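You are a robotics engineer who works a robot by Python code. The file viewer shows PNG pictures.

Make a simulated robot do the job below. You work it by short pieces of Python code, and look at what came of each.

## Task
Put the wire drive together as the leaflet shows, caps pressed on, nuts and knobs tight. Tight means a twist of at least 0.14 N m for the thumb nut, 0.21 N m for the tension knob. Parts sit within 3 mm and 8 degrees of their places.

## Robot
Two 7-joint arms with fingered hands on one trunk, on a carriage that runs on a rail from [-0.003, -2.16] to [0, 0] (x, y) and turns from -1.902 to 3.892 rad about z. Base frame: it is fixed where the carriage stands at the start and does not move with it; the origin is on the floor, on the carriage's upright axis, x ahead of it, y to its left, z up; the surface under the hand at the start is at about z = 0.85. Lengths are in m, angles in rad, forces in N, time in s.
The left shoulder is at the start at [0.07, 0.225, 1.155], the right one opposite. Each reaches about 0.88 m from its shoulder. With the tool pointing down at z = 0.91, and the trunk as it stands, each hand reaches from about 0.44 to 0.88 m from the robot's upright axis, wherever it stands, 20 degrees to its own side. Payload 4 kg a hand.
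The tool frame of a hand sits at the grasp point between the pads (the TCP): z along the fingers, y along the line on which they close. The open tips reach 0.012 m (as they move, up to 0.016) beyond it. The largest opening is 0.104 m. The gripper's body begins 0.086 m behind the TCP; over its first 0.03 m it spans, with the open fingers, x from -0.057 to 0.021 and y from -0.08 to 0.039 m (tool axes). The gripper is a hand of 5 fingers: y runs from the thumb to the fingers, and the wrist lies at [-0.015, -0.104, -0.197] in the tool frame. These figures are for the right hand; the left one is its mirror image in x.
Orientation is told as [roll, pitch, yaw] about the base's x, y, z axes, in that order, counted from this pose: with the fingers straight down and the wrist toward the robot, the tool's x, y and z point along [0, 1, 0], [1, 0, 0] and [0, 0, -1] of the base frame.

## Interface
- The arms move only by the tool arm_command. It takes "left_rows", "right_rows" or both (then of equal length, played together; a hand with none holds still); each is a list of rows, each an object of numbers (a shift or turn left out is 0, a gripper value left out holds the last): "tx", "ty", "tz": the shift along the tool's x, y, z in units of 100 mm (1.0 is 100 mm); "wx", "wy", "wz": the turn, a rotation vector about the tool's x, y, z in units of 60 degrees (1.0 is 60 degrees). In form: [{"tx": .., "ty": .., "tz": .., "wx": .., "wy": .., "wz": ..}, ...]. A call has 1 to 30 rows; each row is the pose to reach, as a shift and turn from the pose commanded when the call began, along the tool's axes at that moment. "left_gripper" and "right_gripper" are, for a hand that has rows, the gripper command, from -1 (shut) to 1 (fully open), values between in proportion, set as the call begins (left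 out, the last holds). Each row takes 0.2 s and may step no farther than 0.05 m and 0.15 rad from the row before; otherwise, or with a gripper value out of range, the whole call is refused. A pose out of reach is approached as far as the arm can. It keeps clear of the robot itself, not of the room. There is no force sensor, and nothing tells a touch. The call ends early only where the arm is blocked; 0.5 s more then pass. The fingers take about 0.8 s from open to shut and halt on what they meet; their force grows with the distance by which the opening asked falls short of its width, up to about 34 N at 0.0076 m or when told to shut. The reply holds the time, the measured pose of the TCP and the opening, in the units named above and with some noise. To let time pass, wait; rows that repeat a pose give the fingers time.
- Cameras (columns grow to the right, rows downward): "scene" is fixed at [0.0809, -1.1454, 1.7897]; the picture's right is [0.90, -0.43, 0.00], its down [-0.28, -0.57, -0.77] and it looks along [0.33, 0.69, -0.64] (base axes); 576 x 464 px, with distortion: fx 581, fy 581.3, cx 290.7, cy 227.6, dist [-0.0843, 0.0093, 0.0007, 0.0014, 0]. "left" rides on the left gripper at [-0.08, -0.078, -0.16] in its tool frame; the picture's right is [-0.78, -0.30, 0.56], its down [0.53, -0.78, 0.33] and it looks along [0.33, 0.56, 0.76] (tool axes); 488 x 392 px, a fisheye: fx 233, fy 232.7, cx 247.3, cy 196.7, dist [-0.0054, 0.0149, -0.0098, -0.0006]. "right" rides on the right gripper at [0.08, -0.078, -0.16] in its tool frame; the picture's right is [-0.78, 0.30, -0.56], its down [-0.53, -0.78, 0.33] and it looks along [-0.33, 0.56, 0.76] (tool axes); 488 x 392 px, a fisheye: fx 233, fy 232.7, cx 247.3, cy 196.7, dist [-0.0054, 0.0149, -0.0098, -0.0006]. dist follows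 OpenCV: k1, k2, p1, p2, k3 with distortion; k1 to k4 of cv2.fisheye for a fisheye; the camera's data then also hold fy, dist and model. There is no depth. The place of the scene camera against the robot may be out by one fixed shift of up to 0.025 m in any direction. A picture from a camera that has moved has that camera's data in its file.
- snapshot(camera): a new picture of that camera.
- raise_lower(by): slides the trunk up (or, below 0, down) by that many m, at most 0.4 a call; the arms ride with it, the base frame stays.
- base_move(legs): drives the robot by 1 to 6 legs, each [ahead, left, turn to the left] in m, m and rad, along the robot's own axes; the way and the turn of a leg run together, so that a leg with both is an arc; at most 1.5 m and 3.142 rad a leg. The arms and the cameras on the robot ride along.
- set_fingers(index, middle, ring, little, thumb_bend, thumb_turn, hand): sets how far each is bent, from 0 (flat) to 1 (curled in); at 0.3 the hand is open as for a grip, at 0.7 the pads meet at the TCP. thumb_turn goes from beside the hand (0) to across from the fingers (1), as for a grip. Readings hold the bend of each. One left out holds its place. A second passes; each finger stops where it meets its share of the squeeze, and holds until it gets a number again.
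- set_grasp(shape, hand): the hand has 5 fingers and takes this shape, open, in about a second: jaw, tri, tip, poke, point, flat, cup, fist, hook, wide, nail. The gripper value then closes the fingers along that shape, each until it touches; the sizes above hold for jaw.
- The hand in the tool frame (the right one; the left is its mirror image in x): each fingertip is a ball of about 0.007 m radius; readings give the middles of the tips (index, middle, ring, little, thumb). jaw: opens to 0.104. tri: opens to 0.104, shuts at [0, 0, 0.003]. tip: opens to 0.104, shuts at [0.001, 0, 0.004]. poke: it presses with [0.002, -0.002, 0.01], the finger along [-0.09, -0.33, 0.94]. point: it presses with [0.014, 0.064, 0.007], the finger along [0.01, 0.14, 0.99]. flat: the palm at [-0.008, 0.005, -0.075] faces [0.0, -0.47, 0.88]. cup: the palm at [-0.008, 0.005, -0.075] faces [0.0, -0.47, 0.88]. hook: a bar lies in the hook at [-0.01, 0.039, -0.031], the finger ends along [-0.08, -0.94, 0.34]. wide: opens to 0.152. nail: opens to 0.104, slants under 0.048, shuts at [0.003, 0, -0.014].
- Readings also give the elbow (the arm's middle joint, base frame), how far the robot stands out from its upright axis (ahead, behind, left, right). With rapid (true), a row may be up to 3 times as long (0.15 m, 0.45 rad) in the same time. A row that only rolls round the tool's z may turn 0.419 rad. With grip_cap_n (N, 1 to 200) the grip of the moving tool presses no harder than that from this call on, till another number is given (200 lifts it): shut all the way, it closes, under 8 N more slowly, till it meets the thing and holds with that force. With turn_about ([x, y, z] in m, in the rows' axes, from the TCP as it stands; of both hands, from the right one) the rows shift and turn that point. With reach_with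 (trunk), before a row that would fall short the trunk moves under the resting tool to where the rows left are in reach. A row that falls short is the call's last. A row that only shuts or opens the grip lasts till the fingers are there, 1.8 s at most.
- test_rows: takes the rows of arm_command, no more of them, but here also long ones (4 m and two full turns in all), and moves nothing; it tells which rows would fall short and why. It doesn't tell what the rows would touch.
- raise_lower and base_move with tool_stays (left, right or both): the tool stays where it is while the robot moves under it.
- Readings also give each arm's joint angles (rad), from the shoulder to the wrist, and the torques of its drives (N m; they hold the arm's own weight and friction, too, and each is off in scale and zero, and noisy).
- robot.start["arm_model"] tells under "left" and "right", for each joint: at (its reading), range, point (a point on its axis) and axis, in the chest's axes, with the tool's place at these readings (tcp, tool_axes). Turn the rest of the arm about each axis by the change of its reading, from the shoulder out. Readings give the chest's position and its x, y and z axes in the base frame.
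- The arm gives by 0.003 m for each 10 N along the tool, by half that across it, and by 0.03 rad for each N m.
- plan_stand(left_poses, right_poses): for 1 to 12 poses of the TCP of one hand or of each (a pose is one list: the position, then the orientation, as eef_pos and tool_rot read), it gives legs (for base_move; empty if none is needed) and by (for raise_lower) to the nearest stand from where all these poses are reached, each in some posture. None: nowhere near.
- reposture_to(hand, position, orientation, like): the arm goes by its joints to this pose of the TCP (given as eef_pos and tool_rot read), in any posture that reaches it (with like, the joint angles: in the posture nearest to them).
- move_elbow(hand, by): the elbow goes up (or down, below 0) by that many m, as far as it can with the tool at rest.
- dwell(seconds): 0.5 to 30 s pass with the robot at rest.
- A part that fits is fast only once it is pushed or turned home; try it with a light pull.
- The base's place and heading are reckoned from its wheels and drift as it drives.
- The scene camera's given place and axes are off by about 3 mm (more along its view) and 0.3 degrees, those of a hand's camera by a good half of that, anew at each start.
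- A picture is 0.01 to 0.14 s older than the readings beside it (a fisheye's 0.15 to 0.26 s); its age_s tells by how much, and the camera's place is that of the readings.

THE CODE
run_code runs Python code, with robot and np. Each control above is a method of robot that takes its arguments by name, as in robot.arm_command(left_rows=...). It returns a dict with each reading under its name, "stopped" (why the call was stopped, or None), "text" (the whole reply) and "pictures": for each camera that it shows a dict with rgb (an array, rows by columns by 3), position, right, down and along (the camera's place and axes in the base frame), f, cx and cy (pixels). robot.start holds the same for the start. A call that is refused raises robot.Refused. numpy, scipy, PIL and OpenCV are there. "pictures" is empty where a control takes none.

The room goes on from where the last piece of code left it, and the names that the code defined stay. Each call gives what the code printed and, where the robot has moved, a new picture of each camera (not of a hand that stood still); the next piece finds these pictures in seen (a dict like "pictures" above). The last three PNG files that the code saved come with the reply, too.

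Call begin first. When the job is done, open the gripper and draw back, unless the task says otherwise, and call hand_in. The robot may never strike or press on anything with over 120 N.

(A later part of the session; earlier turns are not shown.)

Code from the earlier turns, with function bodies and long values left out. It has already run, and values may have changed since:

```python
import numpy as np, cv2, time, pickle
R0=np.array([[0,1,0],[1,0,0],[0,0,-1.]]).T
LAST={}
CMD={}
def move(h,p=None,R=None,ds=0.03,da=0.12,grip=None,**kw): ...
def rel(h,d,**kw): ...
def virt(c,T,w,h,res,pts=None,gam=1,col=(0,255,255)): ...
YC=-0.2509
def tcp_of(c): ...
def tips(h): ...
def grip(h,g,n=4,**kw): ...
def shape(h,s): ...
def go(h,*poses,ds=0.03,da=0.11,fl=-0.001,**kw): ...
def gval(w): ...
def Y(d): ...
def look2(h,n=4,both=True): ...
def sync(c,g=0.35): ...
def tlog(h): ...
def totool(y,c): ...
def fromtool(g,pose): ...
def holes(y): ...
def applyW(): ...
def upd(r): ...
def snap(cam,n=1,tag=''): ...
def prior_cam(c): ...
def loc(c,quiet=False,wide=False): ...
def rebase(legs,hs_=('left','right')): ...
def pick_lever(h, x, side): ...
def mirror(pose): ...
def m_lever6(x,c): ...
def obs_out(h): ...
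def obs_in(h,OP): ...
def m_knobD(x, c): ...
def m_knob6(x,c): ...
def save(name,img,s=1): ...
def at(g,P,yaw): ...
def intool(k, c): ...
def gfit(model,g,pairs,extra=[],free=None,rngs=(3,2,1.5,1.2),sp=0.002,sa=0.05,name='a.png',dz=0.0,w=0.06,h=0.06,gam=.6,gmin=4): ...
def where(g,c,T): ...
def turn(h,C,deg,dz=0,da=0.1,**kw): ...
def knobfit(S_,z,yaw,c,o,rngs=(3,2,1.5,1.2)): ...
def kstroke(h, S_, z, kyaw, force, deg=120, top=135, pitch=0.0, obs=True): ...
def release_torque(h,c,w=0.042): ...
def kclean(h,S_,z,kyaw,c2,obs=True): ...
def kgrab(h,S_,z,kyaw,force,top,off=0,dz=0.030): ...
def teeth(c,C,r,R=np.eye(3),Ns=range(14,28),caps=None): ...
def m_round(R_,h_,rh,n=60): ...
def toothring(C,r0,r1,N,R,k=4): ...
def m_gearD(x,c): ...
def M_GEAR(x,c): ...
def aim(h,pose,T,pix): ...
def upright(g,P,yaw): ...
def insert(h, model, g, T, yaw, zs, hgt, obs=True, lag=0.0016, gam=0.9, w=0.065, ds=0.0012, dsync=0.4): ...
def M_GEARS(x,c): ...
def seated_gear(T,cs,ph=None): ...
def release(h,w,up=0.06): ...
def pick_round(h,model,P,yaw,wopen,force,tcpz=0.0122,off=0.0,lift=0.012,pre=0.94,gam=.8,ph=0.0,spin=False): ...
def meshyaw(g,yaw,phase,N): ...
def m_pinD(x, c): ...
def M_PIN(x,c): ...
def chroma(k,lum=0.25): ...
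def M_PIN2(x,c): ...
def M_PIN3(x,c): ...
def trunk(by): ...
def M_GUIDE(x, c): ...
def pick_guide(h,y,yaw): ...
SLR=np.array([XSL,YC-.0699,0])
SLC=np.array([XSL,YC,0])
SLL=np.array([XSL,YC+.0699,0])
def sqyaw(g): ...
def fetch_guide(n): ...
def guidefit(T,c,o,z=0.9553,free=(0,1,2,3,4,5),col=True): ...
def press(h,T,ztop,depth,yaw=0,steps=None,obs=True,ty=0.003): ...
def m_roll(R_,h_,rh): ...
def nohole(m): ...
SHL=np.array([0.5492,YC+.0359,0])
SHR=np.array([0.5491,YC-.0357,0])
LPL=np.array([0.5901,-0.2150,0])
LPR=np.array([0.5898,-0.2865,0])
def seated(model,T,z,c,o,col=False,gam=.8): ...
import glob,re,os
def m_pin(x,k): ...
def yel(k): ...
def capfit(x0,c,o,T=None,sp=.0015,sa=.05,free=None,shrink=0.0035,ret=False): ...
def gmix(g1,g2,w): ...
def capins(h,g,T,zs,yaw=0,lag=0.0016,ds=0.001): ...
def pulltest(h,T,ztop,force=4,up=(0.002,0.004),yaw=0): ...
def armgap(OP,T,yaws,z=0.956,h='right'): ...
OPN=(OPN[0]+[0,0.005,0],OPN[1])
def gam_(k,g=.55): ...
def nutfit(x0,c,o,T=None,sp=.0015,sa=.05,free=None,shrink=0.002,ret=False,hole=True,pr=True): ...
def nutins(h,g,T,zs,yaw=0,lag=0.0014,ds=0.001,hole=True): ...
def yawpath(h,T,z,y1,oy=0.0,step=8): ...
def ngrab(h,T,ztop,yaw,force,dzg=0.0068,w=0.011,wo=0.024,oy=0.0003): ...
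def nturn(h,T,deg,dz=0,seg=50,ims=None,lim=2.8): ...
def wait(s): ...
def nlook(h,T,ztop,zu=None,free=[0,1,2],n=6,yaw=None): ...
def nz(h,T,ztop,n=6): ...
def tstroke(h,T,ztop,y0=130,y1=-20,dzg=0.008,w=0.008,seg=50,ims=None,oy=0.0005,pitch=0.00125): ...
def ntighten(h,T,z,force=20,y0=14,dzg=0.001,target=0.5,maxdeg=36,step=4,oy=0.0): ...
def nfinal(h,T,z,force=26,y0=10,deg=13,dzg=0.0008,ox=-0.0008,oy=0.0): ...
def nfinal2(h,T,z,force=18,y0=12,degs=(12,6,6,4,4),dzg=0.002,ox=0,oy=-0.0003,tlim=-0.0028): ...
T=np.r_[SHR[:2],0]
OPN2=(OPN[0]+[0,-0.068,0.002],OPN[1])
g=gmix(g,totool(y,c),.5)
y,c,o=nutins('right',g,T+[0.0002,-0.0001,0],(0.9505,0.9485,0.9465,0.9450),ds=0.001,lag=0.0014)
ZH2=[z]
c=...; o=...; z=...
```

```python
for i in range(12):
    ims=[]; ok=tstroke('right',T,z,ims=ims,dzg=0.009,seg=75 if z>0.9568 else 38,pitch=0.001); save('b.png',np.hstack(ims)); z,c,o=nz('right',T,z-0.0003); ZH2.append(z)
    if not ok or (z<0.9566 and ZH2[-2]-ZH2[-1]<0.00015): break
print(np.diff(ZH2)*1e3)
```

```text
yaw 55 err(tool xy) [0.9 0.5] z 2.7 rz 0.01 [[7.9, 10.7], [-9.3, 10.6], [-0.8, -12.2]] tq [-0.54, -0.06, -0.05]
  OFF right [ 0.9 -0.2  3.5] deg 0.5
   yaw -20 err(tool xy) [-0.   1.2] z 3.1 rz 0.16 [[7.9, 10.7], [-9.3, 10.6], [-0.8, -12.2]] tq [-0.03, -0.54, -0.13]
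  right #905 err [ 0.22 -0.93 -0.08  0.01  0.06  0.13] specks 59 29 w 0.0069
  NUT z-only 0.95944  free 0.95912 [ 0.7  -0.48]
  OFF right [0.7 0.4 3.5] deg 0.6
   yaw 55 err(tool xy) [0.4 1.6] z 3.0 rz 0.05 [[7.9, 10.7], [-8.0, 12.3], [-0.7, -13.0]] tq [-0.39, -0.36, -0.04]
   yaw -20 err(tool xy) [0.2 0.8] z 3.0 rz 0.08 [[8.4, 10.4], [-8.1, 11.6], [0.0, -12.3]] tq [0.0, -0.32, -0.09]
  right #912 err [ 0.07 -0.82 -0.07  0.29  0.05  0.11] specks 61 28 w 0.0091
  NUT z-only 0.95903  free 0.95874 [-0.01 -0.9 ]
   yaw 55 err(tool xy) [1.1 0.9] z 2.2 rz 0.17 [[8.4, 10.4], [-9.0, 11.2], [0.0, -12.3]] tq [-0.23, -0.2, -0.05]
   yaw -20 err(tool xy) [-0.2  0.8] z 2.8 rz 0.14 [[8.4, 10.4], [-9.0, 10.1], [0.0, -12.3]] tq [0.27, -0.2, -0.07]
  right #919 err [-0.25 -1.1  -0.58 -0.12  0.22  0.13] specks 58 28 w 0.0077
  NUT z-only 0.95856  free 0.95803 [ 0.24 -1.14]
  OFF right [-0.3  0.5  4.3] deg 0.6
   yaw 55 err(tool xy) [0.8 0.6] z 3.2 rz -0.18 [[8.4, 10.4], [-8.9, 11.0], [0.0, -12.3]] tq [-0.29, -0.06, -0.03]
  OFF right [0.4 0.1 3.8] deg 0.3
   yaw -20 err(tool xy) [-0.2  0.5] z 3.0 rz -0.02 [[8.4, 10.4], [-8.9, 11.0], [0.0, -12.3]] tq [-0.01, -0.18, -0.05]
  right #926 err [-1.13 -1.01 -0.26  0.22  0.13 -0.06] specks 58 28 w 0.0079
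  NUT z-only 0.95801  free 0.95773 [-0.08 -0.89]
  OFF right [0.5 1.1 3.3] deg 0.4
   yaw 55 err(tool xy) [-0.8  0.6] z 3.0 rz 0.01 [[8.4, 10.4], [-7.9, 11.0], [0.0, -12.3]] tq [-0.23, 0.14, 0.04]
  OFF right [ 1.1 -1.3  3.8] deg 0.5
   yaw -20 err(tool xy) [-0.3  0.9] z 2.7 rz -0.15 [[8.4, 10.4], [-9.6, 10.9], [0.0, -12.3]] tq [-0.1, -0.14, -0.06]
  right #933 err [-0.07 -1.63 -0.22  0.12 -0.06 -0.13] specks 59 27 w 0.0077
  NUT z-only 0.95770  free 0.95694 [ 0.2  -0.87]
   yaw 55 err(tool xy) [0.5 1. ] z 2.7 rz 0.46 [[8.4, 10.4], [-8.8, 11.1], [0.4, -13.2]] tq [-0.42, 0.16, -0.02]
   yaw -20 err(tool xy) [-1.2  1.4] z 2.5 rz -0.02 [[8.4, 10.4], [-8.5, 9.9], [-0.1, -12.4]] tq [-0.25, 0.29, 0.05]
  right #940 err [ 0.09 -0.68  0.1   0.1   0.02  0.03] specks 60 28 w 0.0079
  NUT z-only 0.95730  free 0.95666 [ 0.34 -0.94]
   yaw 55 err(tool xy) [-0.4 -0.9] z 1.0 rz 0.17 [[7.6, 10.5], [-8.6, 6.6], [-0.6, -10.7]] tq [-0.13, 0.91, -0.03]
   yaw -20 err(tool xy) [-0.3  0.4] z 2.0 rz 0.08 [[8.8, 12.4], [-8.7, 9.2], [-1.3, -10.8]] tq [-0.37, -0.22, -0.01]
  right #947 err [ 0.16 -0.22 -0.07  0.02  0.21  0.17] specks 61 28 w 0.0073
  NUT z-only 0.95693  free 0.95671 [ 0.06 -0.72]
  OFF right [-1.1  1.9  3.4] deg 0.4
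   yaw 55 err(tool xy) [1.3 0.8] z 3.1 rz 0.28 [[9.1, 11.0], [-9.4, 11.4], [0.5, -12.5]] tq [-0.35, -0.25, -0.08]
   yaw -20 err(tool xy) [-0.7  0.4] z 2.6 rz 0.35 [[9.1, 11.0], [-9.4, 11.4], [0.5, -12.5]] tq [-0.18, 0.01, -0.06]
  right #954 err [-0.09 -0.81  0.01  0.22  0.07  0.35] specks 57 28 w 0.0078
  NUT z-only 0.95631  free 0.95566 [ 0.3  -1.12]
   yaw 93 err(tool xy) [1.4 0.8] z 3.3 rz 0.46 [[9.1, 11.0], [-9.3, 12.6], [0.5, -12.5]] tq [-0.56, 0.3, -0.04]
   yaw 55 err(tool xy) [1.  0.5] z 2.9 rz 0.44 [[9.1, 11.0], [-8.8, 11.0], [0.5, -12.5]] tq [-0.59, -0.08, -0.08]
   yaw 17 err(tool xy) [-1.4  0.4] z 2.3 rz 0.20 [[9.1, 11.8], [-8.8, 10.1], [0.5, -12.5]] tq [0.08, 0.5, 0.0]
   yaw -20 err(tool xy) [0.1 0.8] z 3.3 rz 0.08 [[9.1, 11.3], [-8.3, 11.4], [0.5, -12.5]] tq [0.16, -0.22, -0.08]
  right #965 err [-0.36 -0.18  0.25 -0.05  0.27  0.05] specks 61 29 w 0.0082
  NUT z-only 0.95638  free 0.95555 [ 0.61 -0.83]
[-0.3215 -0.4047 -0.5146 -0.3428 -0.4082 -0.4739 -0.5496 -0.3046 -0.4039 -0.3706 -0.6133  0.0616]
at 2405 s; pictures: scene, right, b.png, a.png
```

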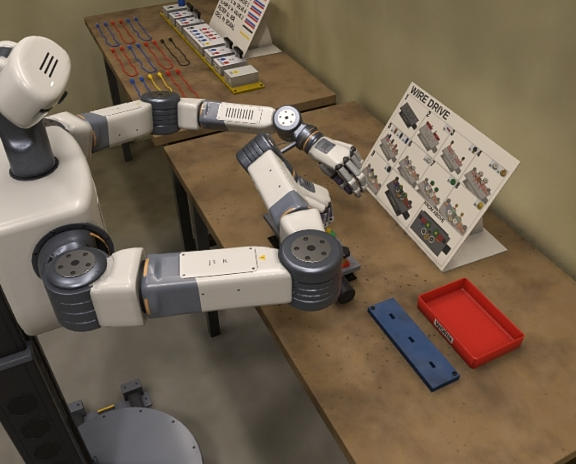

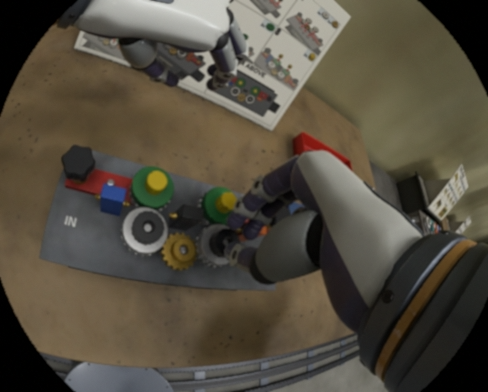

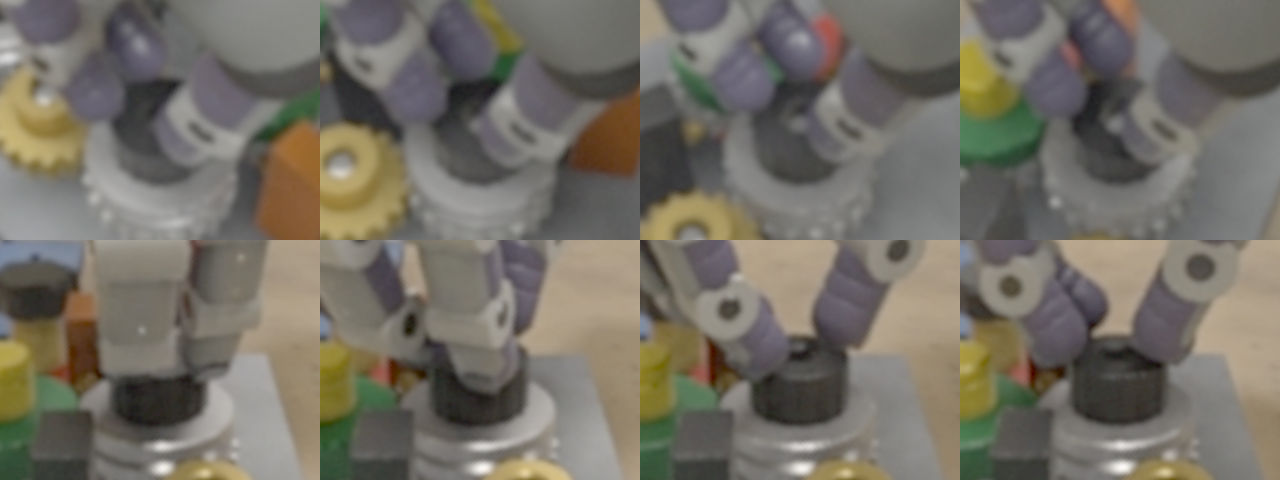

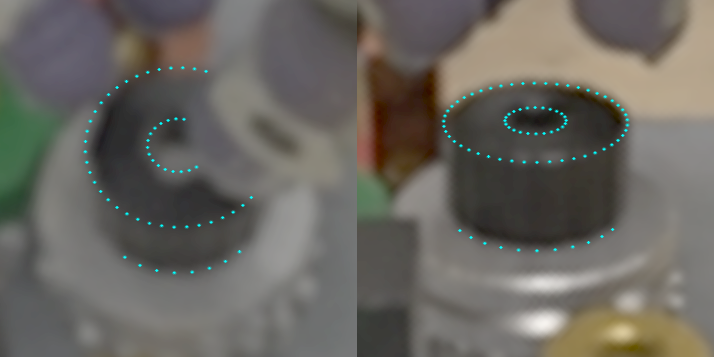

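```python
ims=[]; ok=tstroke('right',T,0.956,y0=80,ims=ims,dzg=0.009,seg=34,pitch=0.0); z,c,o=nz('right',T,0.956)
tw=nfinal2('right',T,0.956,force=26,degs=(19,),dzg=0.0018,tlim=-0.01); z2,c,o=nz('right',T,0.956)
```

```text
OFF right [0.6 0.2 4.1] deg 0.6
   yaw 47 err(tool xy) [1.4 0.5] z 3.0 rz 0.08 [[9.1, 11.3], [-9.6, 11.8], [0.5, -12.5]] tq [-0.55, -0.14, -0.08]
   yaw 13 err(tool xy) [-0.2  0.1] z 2.6 rz 0.08 [[9.1, 11.3], [-9.1, 10.0], [0.5, -12.5]] tq [-0.48, -0.06, -0.06]
  OFF right [ 1.8 -0.5  3.6] deg 0.3
   yaw -20 err(tool xy) [1.5 1.2] z 3.5 rz 0.18 [[9.1, 11.3], [-9.2, 12.1], [0.5, -12.5]] tq [0.59, -0.65, -0.15]
  right #974 err [-0.59 -0.5  -0.2   0.14  0.33  0.12] specks 59 29 w 0.0081
  NUT z-only 0.95614  free 0.95568 [ 0.44 -0.71]
  grab: err before [ 0.2 -0.2  1.1] after [-0.72  0.3   0.42 -0.17  0.16  0.06] w 0.0166 [[9.4, 14.6, 3.8], [-10.3, 14.7, 3.5], [1.2, -16.4, 3.5]]
   yaw -7 err(tool xy) [ 0.9 -0.4] z 0.5 rz -0.03 [[9.1, 14.0], [-8.0, 17.1], [-3.0, -15.2]] tq [-1.1, -0.37, 0.04]
  held [-0.33  0.78  0.59 -0.18  0.23  0.12]
  t 2427.2 w 14.8 [[9.1, 14.0, 3.7], [-8.0, 16.3, 4.1], [-2.3, -16.2, 2.0]]
   spring-back: mm [-0.3   0.89  0.15] deg [ 0.   -0.03  0.2 ]  twist 0.12 N m
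  free [-0.03 -0.11  0.44 -0.18  0.26 -0.09]
  side force [-2.   5.9]  twist about the nut axis 0.12
  right #983 err [-0.15  0.01  0.31 -0.19  0.28 -0.07] specks 69 31 w 0.0234
  NUT z-only 0.95627  free 0.95611 [ 0.05 -0.48]
at 2431 s; pictures: scene, right, b.png, a.png
```

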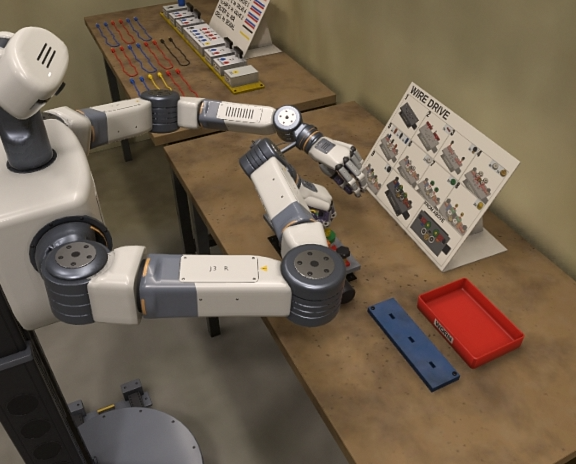

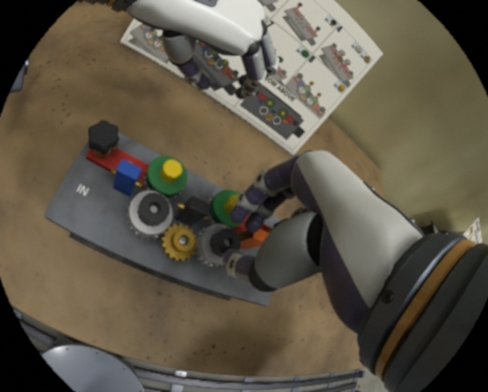

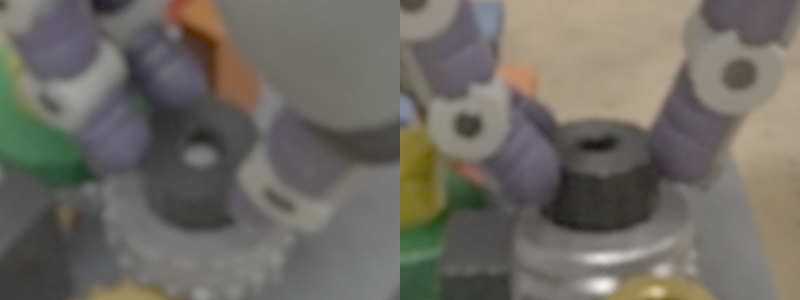

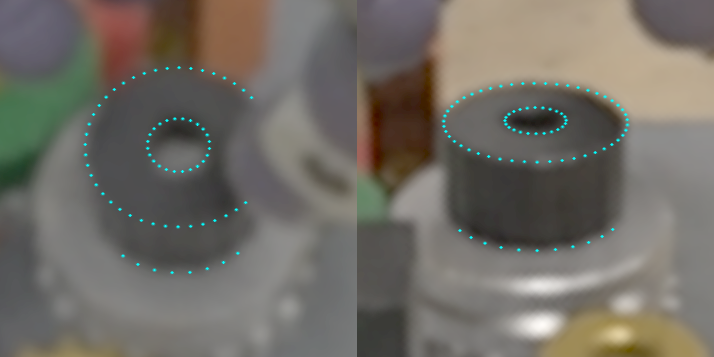

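```python
TW=[]
for i in range(3):
    tw=nfinal2('right',T,0.956,force=26,degs=(19,),dzg=0.0018,tlim=-0.01); TW.append(tw)
    if tw<0.05 or (len(TW)>1 and min(TW[-2:])>0.2): break
z2,c,o=nz('right',T,0.956); print(TW)
```

```text
grab: err before [-0.2 -0.3  0.5] after [-1.07 -0.28  0.04  0.01 -0.15  0.  ] w 0.0171 [[9.1, 14.9, 4.0], [-9.2, 15.4, 2.7], [-1.5, -15.6, 1.8]]
   yaw -7 err(tool xy) [ 1.8 -0.7] z 0.1 rz 0.35 [[9.9, 12.7], [-9.0, 17.3], [-1.5, -15.6]] tq [-1.17, -0.74, 0.02]
  held [-0.35  1.73  0.15  0.09  0.05  0.36]
  t 2438.4 w 16.3 [[9.9, 12.7, 2.8], [-8.1, 16.9, 3.6], [1.3, -16.5, 1.8]]
   spring-back: mm [-0.4   1.47  0.07] deg [ 0.06 -0.05  0.27]  twist 0.16 N m
  free [0.04 0.26 0.07 0.04 0.1  0.09]
  side force [-2.6  9.8]  twist about the nut axis 0.15
  grab: err before [-0.3  0.2  0.6] after [-0.75  0.26  0.07  0.07 -0.3   0.36] w 0.0154 [[10.2, 14.2, 4.1], [-9.7, 14.2, 2.8], [-1.1, -15.8, 4.2]]
   yaw -7 err(tool xy) [ 0.7 -1. ] z -0.2 rz 0.53 [[11.0, 13.5], [-11.1, 16.7], [-4.1, -15.0]] tq [-1.32, -0.2, 0.13]
   RESISTS
  held [-0.63  0.59 -0.02  0.08 -0.09  0.69]
  t 2449.2 w 15.5 [[6.6, 13.1, 4.5], [-9.4, 15.6, 4.9], [4.9, -16.2, 3.3]]
   spring-back: mm [-0.87  0.38  0.02] deg [ 0.04 -0.03  0.32]  twist 0.19 N m
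  free [ 0.24  0.21 -0.04  0.04 -0.07  0.37]
  side force [-5.8  2.5]  twist about the nut axis 0.19
  grab: err before [ 0.1 -0.1  0.7] after [-0.69  0.62  0.4   0.03 -0.04  0.12] w 0.0164 [[7.6, 14.5, 4.0], [-10.4, 15.6, 3.6], [-0.2, -15.8, 1.6]]
   yaw -7 err(tool xy) [ 0.9 -0.5] z 0.4 rz 0.57 [[10.0, 12.6], [-8.8, 15.8], [-3.5, -16.2]] tq [-1.05, -0.19, 0.08]
  held [-0.6   0.71  0.4   0.2  -0.18  0.76]
  t 2459.9 w 15.2 [[10.8, 13.6, 3.2], [-8.8, 15.8, 4.2], [-3.1, -16.5, 2.0]]
   spring-back: mm [-0.66  0.34  0.25] deg [-0.05 -0.07  0.37]  twist 0.22 N m
  free [ 0.05  0.37  0.16  0.25 -0.11  0.39]
  side force [-4.4  2.3]  twist about the nut axis 0.22
  right #1006 err [ 0.04  0.45  0.22  0.25 -0.1   0.39] specks 70 28 w 0.0208
  NUT z-only 0.95626  free 0.95616 [ 0.04 -0.51]
[np.float64(0.1565738991064632), np.float64(0.18716772683212857), np.float64(0.21560023954420207)]
at 2464 s; pictures: scene, b.png, a.png
```

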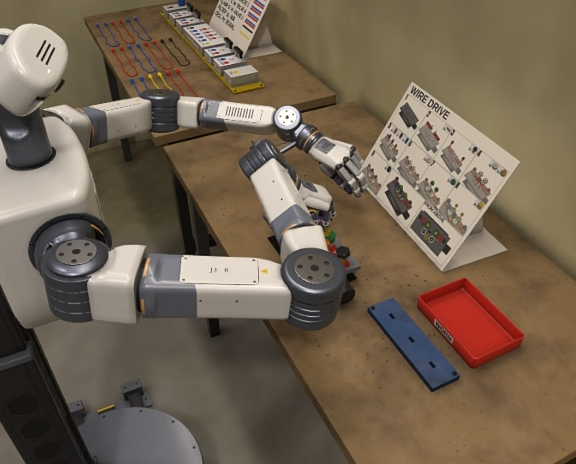

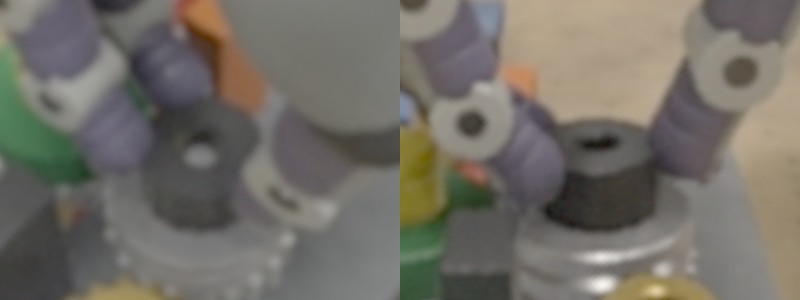

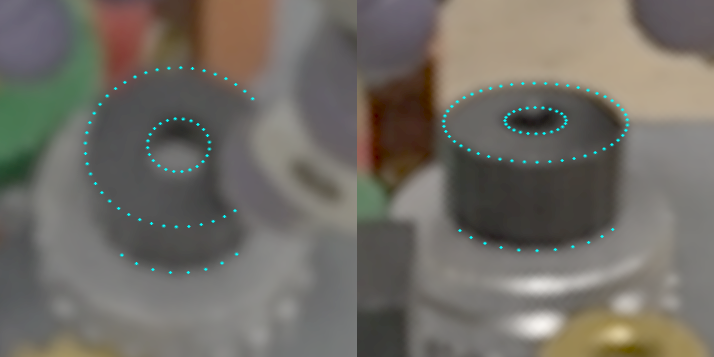

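```python
tw=nfinal2('right',T,0.956,force=26,degs=(19,),dzg=0.0018,tlim=-0.01); TW.append(tw)
z2,c,o=nz('right',T,0.956); print(TW)
```

```text
grab: err before [-0.1  0.   1. ] after [-1.02  0.4   0.51 -0.17  0.15  0.03] w 0.0158 [[7.7, 14.4, 4.5], [-8.8, 15.8, 2.1], [0.5, -16.7, 3.3]]
   yaw -7 err(tool xy) [ 1.7 -1. ] z 0.2 rz 0.50 [[9.7, 14.1], [-9.5, 17.3], [-5.3, -15.6]] tq [-1.42, -1.01, 0.02]
   RESISTS
  held [-0.76  1.56  0.25 -0.18  0.13  0.57]
  t 2471.2 w 15.2 [[8.8, 14.3, 4.7], [-10.4, 16.9, 2.4], [-2.5, -15.8, 2.7]]
   spring-back: mm [-0.93  2.43 -0.07] deg [ 0.07 -0.03  0.54]  twist 0.31 N m
  free [ 0.17 -0.87  0.32 -0.25  0.16  0.03]
  side force [-6.2 16.2]  twist about the nut axis 0.30
  right #1015 err [ 0.09 -0.78 -0.49 -0.24  0.17  0.06] specks 67 27 w 0.0244
  NUT z-only 0.95616  free 0.95603 [-0.06 -0.47]
[np.float64(0.1565738991064632), np.float64(0.18716772683212857), np.float64(0.21560023954420207), np.float64(0.3121963089610985)]
at 2475 s; pictures: scene, right, b.png, a.png
```

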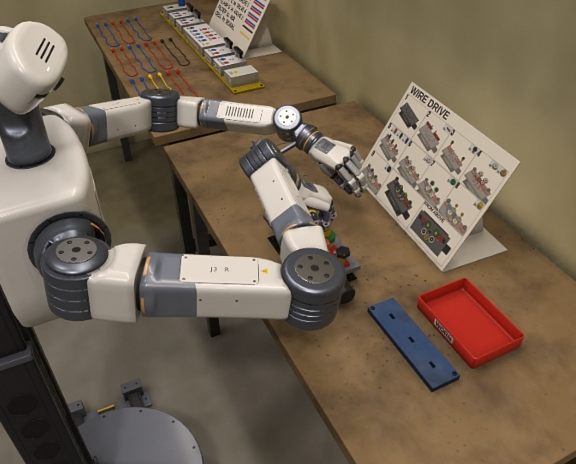

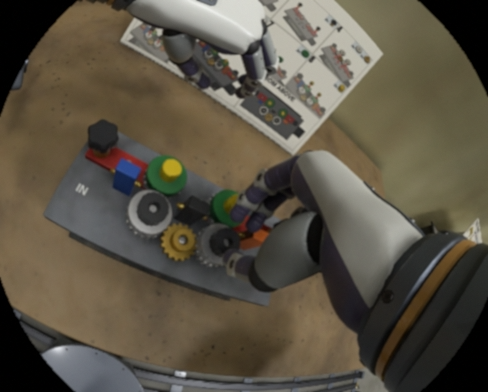

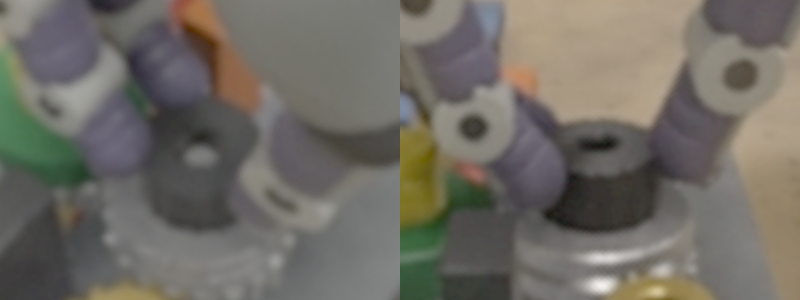

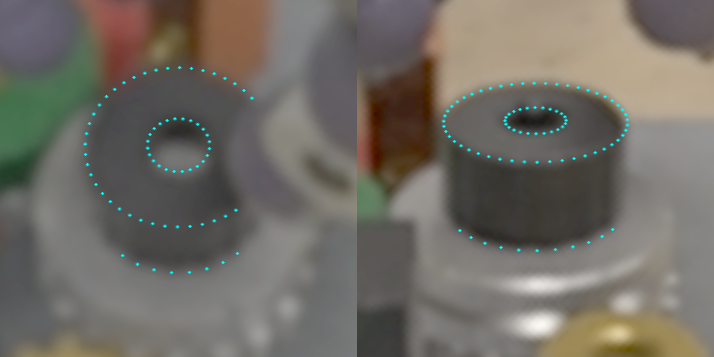

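```python
rel('right',[0,0,0.02],ds=0.01)
go('left',OPN)
T=np.r_[SHL[:2],0]
go('right',(T+[0,0,1.0],Y(0)))
TWL=[]
for i in range(2):
    tw=nfinal2('right',T,0.956,force=26,degs=(18,),dzg=0.0018,tlim=-0.01); TWL.append(tw)
    if tw>0.21: break
z2,c,o=nz('right',T,0.956); print(TWL)
```

```text
grab: err before [-0.1  0.6  0.7] after [-0.82  0.79  0.7   0.07  0.17  0.02] w 0.0186 [[7.6, 15.9, 2.8], [-10.2, 15.7, 1.9], [-1.0, -15.2, 2.6]]
  OFF right [-0.9  3.3  1.5] deg 0.6
   yaw -6 err(tool xy) [ 2.3 -0.9] z 0.7 rz 0.47 [[8.2, 14.3], [-7.3, 16.7], [-4.0, -16.0]] tq [-1.21, -0.78, 0.03]
  held [-0.66  2.14  0.67  0.17  0.07  0.54]
  t 2485.9 w 17.5 [[8.9, 14.6, 3.3], [-7.3, 16.7, 3.4], [-4.0, -16.0, 1.8]]
   spring-back: mm [-0.9   1.95  0.09] deg [ 0.07 -0.06  0.42]  twist 0.25 N m
  free [0.24 0.2  0.58 0.11 0.13 0.12]
  side force [-6. 13.]  twist about the nut axis 0.25
  right #1024 err [ 0.06 -0.04  0.11  0.1   0.12  0.13] specks 61 24 w 0.0254
  NUT z-only 0.95612  free 0.95589 [ 0.41 -0.43]
[np.float64(0.2457886408178674)]
at 2490 s; pictures: scene, right, left, b.png, a.png
```

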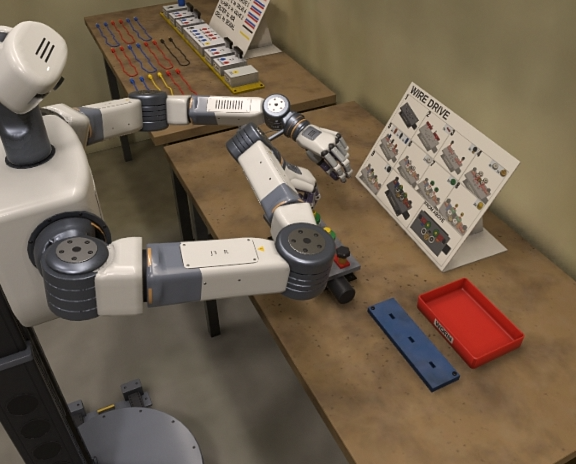

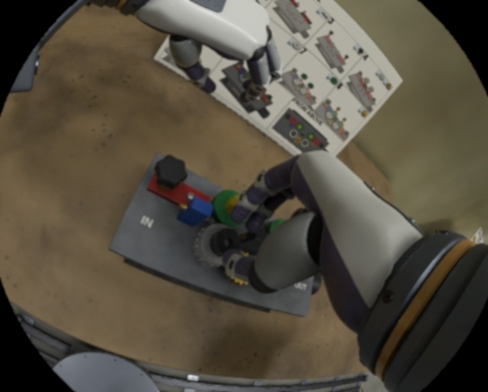

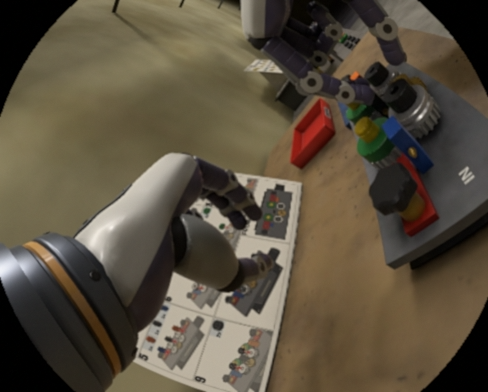

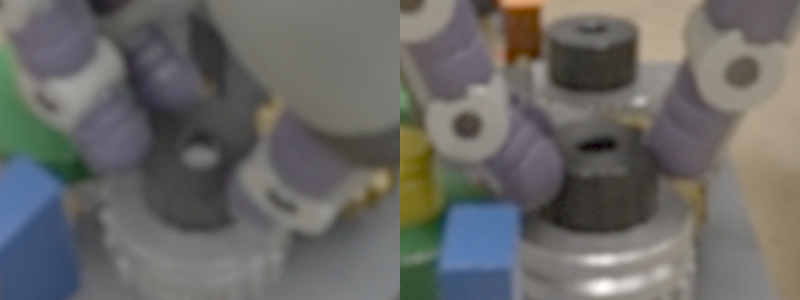

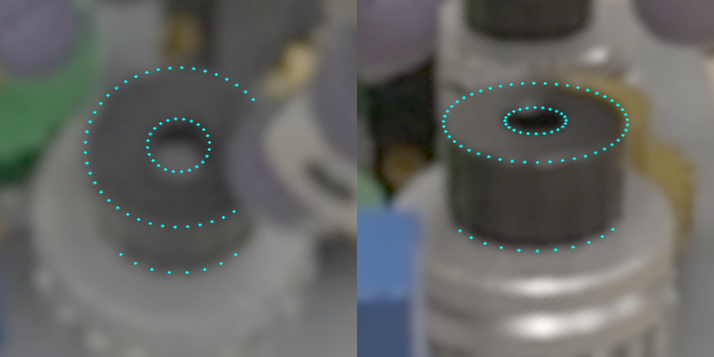

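```python
rel('right',[0,0,0.03],ds=0.01)
go('right',([0.58,-0.36,1.03],Y(0)))
c,o=look2('right',8)
for nm,Tt in(('capL',LPL),('capR',LPR)):
    print(nm); y=capfit(np.r_[Tt[:2],0.956,0,0,0],c,o,np.r_[Tt[:2],0],free=[0,1,2])
for nm,Tt in(('nutL',SHL),('nutR',SHR)):
    print(nm); y=nutfit(np.r_[Tt[:2],0.956,0,0,0],c,o,np.r_[Tt[:2],0],free=[0,1,2])
pts=np.array([[S_[0]+dx,S_[1]+dy,0.955] for S_ in(SLL,SLC,SLR) for dx in(-.0056,.0056) for dy in(-.0097,.0097)])
save('a.png',virt(c,np.array([0.57,YC,0.94]),0.30,0.17,0.00025,pts,gam=.7))
save('b.png',virt(o,np.array([0.57,YC+0.02,0.94]),0.14,0.16,0.0002,pts,gam=.7))
```

```text
right #1026 err [ 0.28  0.01  0.8   0.03 -0.04 -0.05] specks 72 27 w 0.0255
capL
   cap top 0.9559 under 0.9431 dxy [ 0.1  -0.27] tilt [0. 0.]
capR
   cap top 0.9562 under 0.9434 dxy [-0.35 -0.16] tilt [0. 0.]
nutL
   nut top 0.9556 under 0.9423 dxy [ 0.12 -0.33] top dxy [ 0.12 -0.33] tilt [0. 0.]
nutR
   nut top 0.9560 under 0.9427 dxy [-0.13 -0.27] top dxy [-0.13 -0.27] tilt [0. 0.]
at 2493 s; pictures: scene, right, a.png, b.png
```

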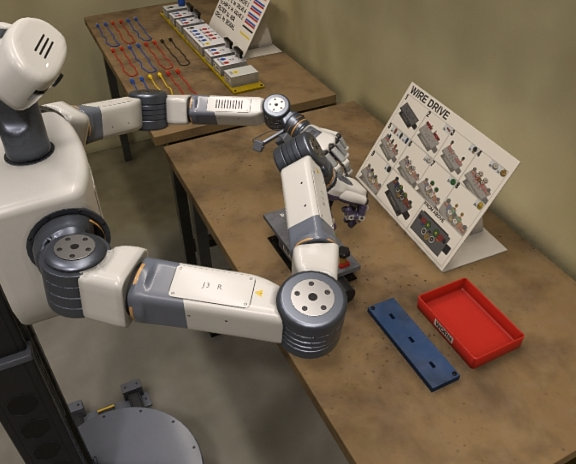

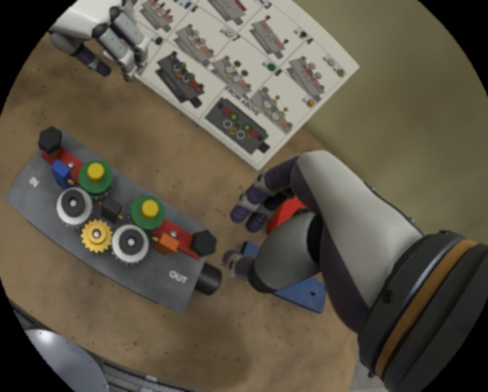

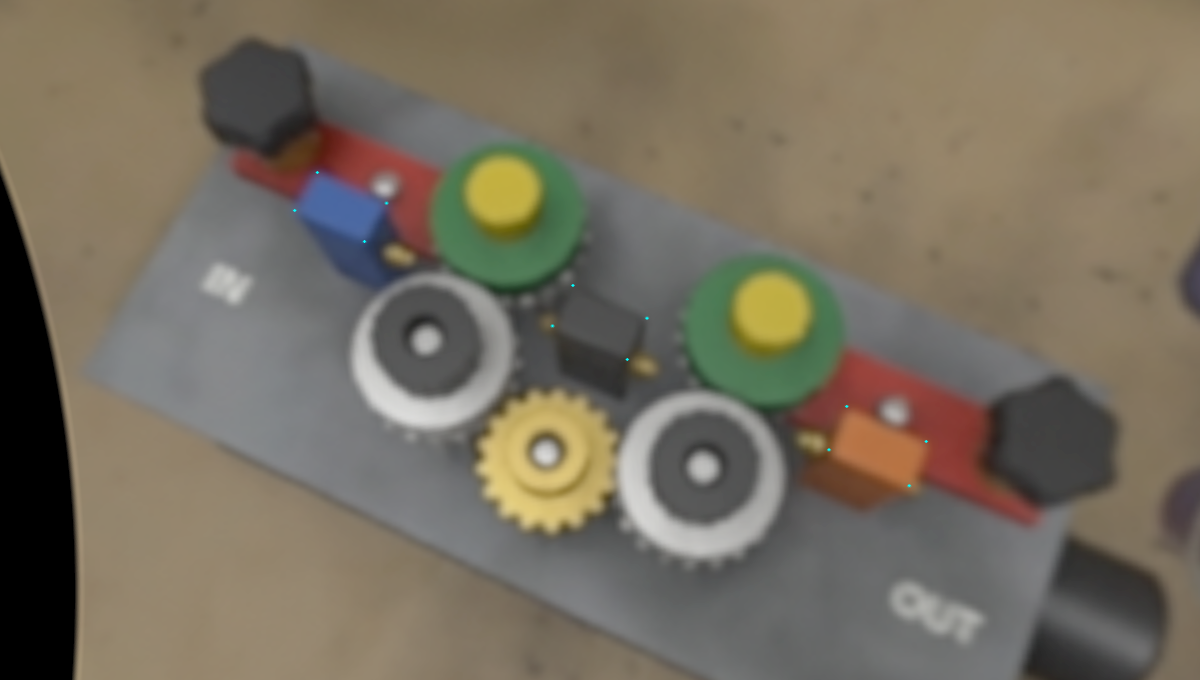

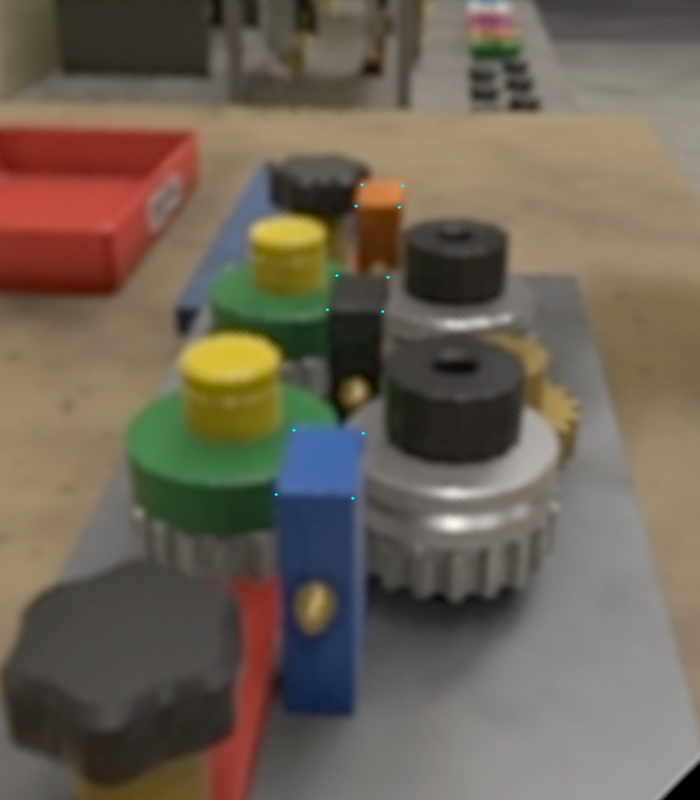

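```python
obs_out('left')
shape('right','poke')
for Tt in (LPL,LPR):
    T=np.r_[Tt[:2],0]
    go('right',(T+[0,0,1.02],Y(0)),(T+[0,0,1.0],Y(0)))
    press('right',T,0.9548,0.005,steps=[0,0.0025,0.005],ty=0.0015,obs=False)
go('right',([0.58,-0.36,1.03],Y(0)))
shape('right','jaw')
c,_=look2('right',8,both=False)
save('a.png',virt(c,np.array([0.57,YC,0.94]),0.30,0.17,0.00025,pts,gam=.7))
```

```text
right #1028 err [ 0.05  0.48  0.13  0.04  0.01 -0.03] specks 65  w 0.0001
   cmd depth 0.0: hand err [0.23 0.34 2.23] force~7 N tip [-1.4  0.9  9.6] [ 2.6 -0.1  3.1]
  OFF right [-0.3  0.5  5.2] deg 0.4
   cmd depth 2.5: hand err [0.04 0.04 4.6 ] force~15 N tip [-0.5 -0.5 10. ] [1.4 0.9 2.6]
  OFF right [2.1 0.1 4.7] deg 0.5
   cmd depth 5.0: hand err [ 1.72 -0.52  4.64] force~15 N tip [-7.6  1.6 10.6] [ 4.1 -7.8 -0.5]
  right #1032 err [ 0.46 -0.17  0.6   0.03 -0.03 -0.04] specks 80  w 0.0001
   cmd depth 0.0: hand err [0.15 0.04 1.45] force~4 N tip [-2.5  0.5 10. ] [ 2.5 -1.2  1.9]
  OFF right [-0.3 -0.7  3.7] deg 0.4
   cmd depth 2.5: hand err [-0.31  0.35  4.69] force~15 N tip [-0.5  0.1  9.6] [1.7 1.3 3.1]
  OFF right [ 0.1 -0.4  7.2] deg 0.5
   cmd depth 5.0: hand err [-0.1   0.28  6.79] force~22 N tip [-1.8 -0.4  9.1] [ 1.3 -0.2  3.2]
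  right #1036 err [-0.69  0.26  0.14  0.04  0.   -0.03] specks 81  w 0.0976
at 2525 s; pictures: scene, right, left, a.png
```

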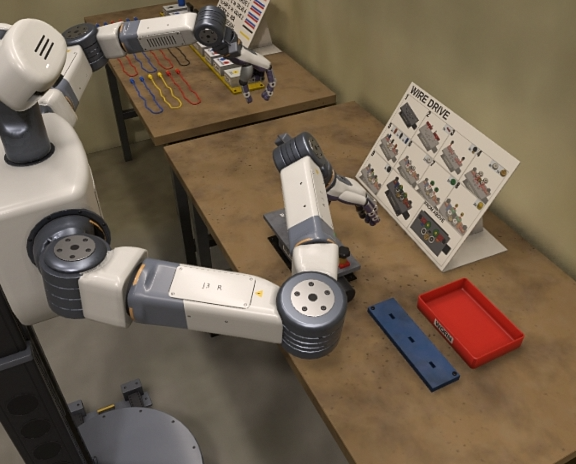

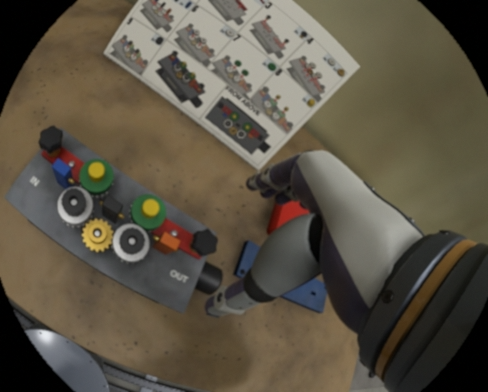

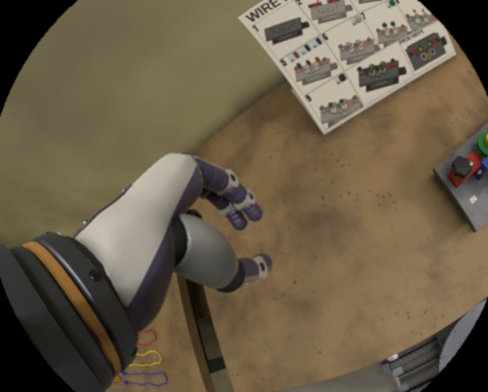

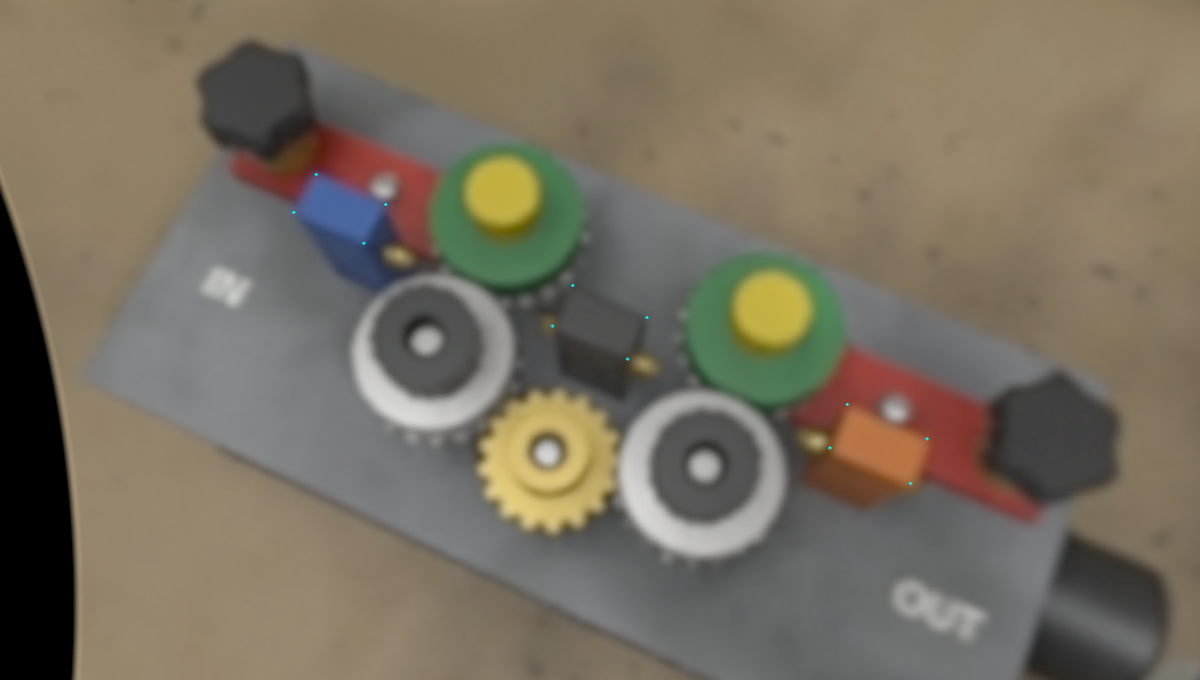

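```python
grip('right',1,n=2,grip_cap_n=200); shape('left','jaw'); grip('left',1,n=2)
go('right',([0.56,YC-0.30,1.10],R0),([0.50,YC-0.38,1.15],R0))
go('left',([0.52,YC+0.38,1.15],R0))
wait(1.0)
s=robot.snapshot(camera='scene')['pictures']['scene']['rgb']; s0=robot.start['pictures']['scene']['rgb']
import cv2
save('a.png',np.hstack([cv2.resize(k[70:420,230:560],None,fx=2,fy=2,interpolation=cv2.INTER_CUBIC) for k in(s0,s)]))
print(LAST['left_gripper_width'],LAST['right_gripper_width'])
```

```text
0.0988 0.0976
at 2535 s; pictures: scene, right, left, a.png
```

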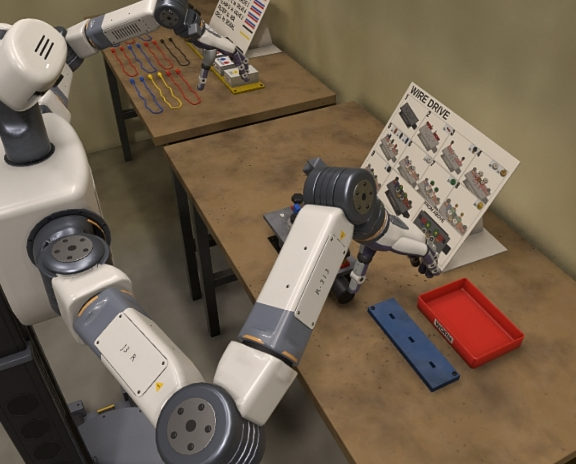

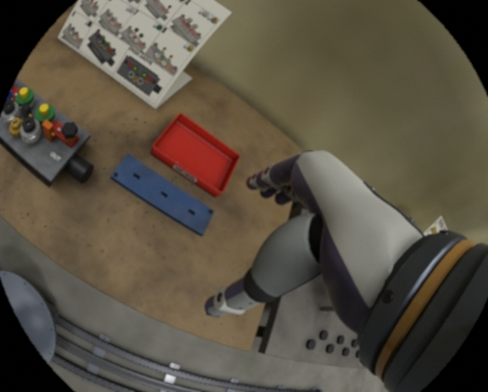

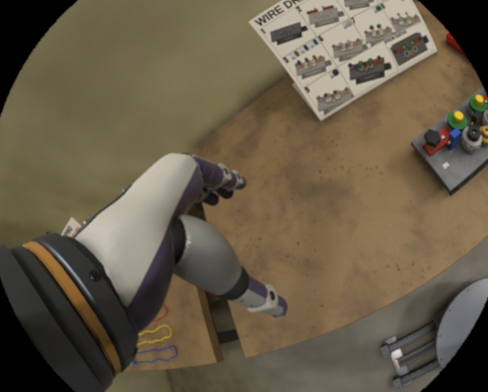

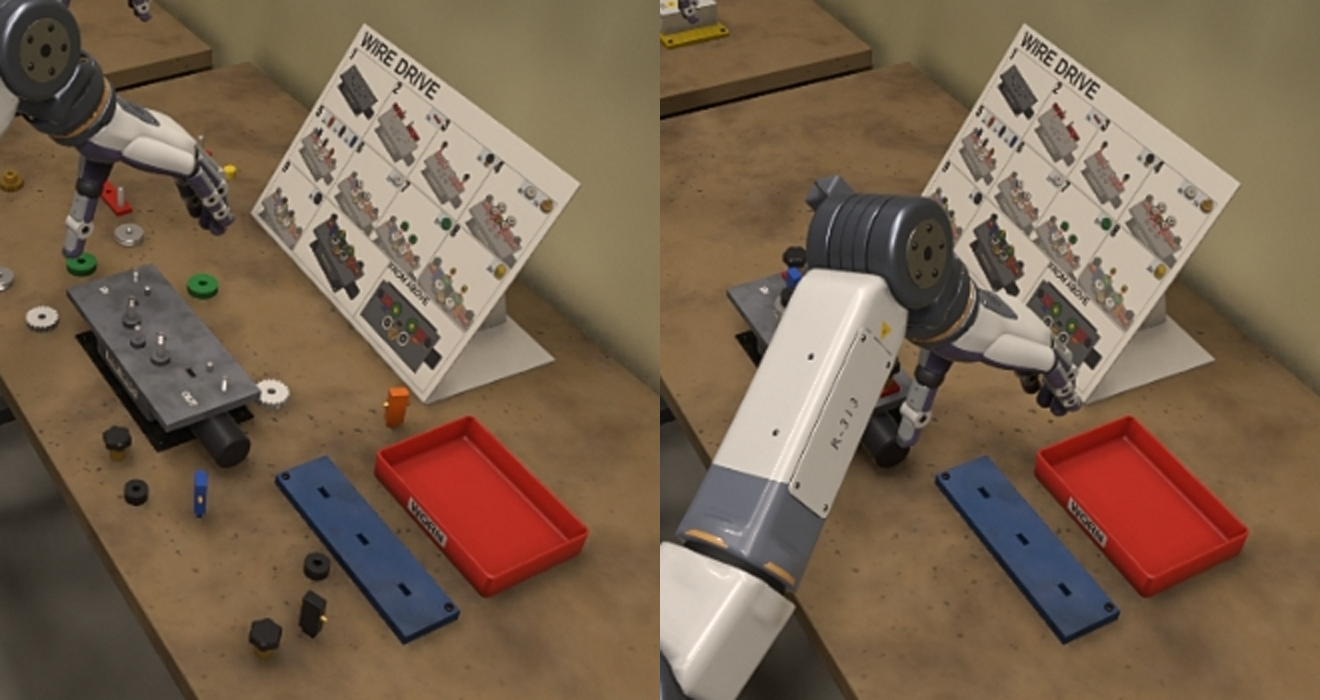

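Request:
hand_in()

```text
Handed in.
```

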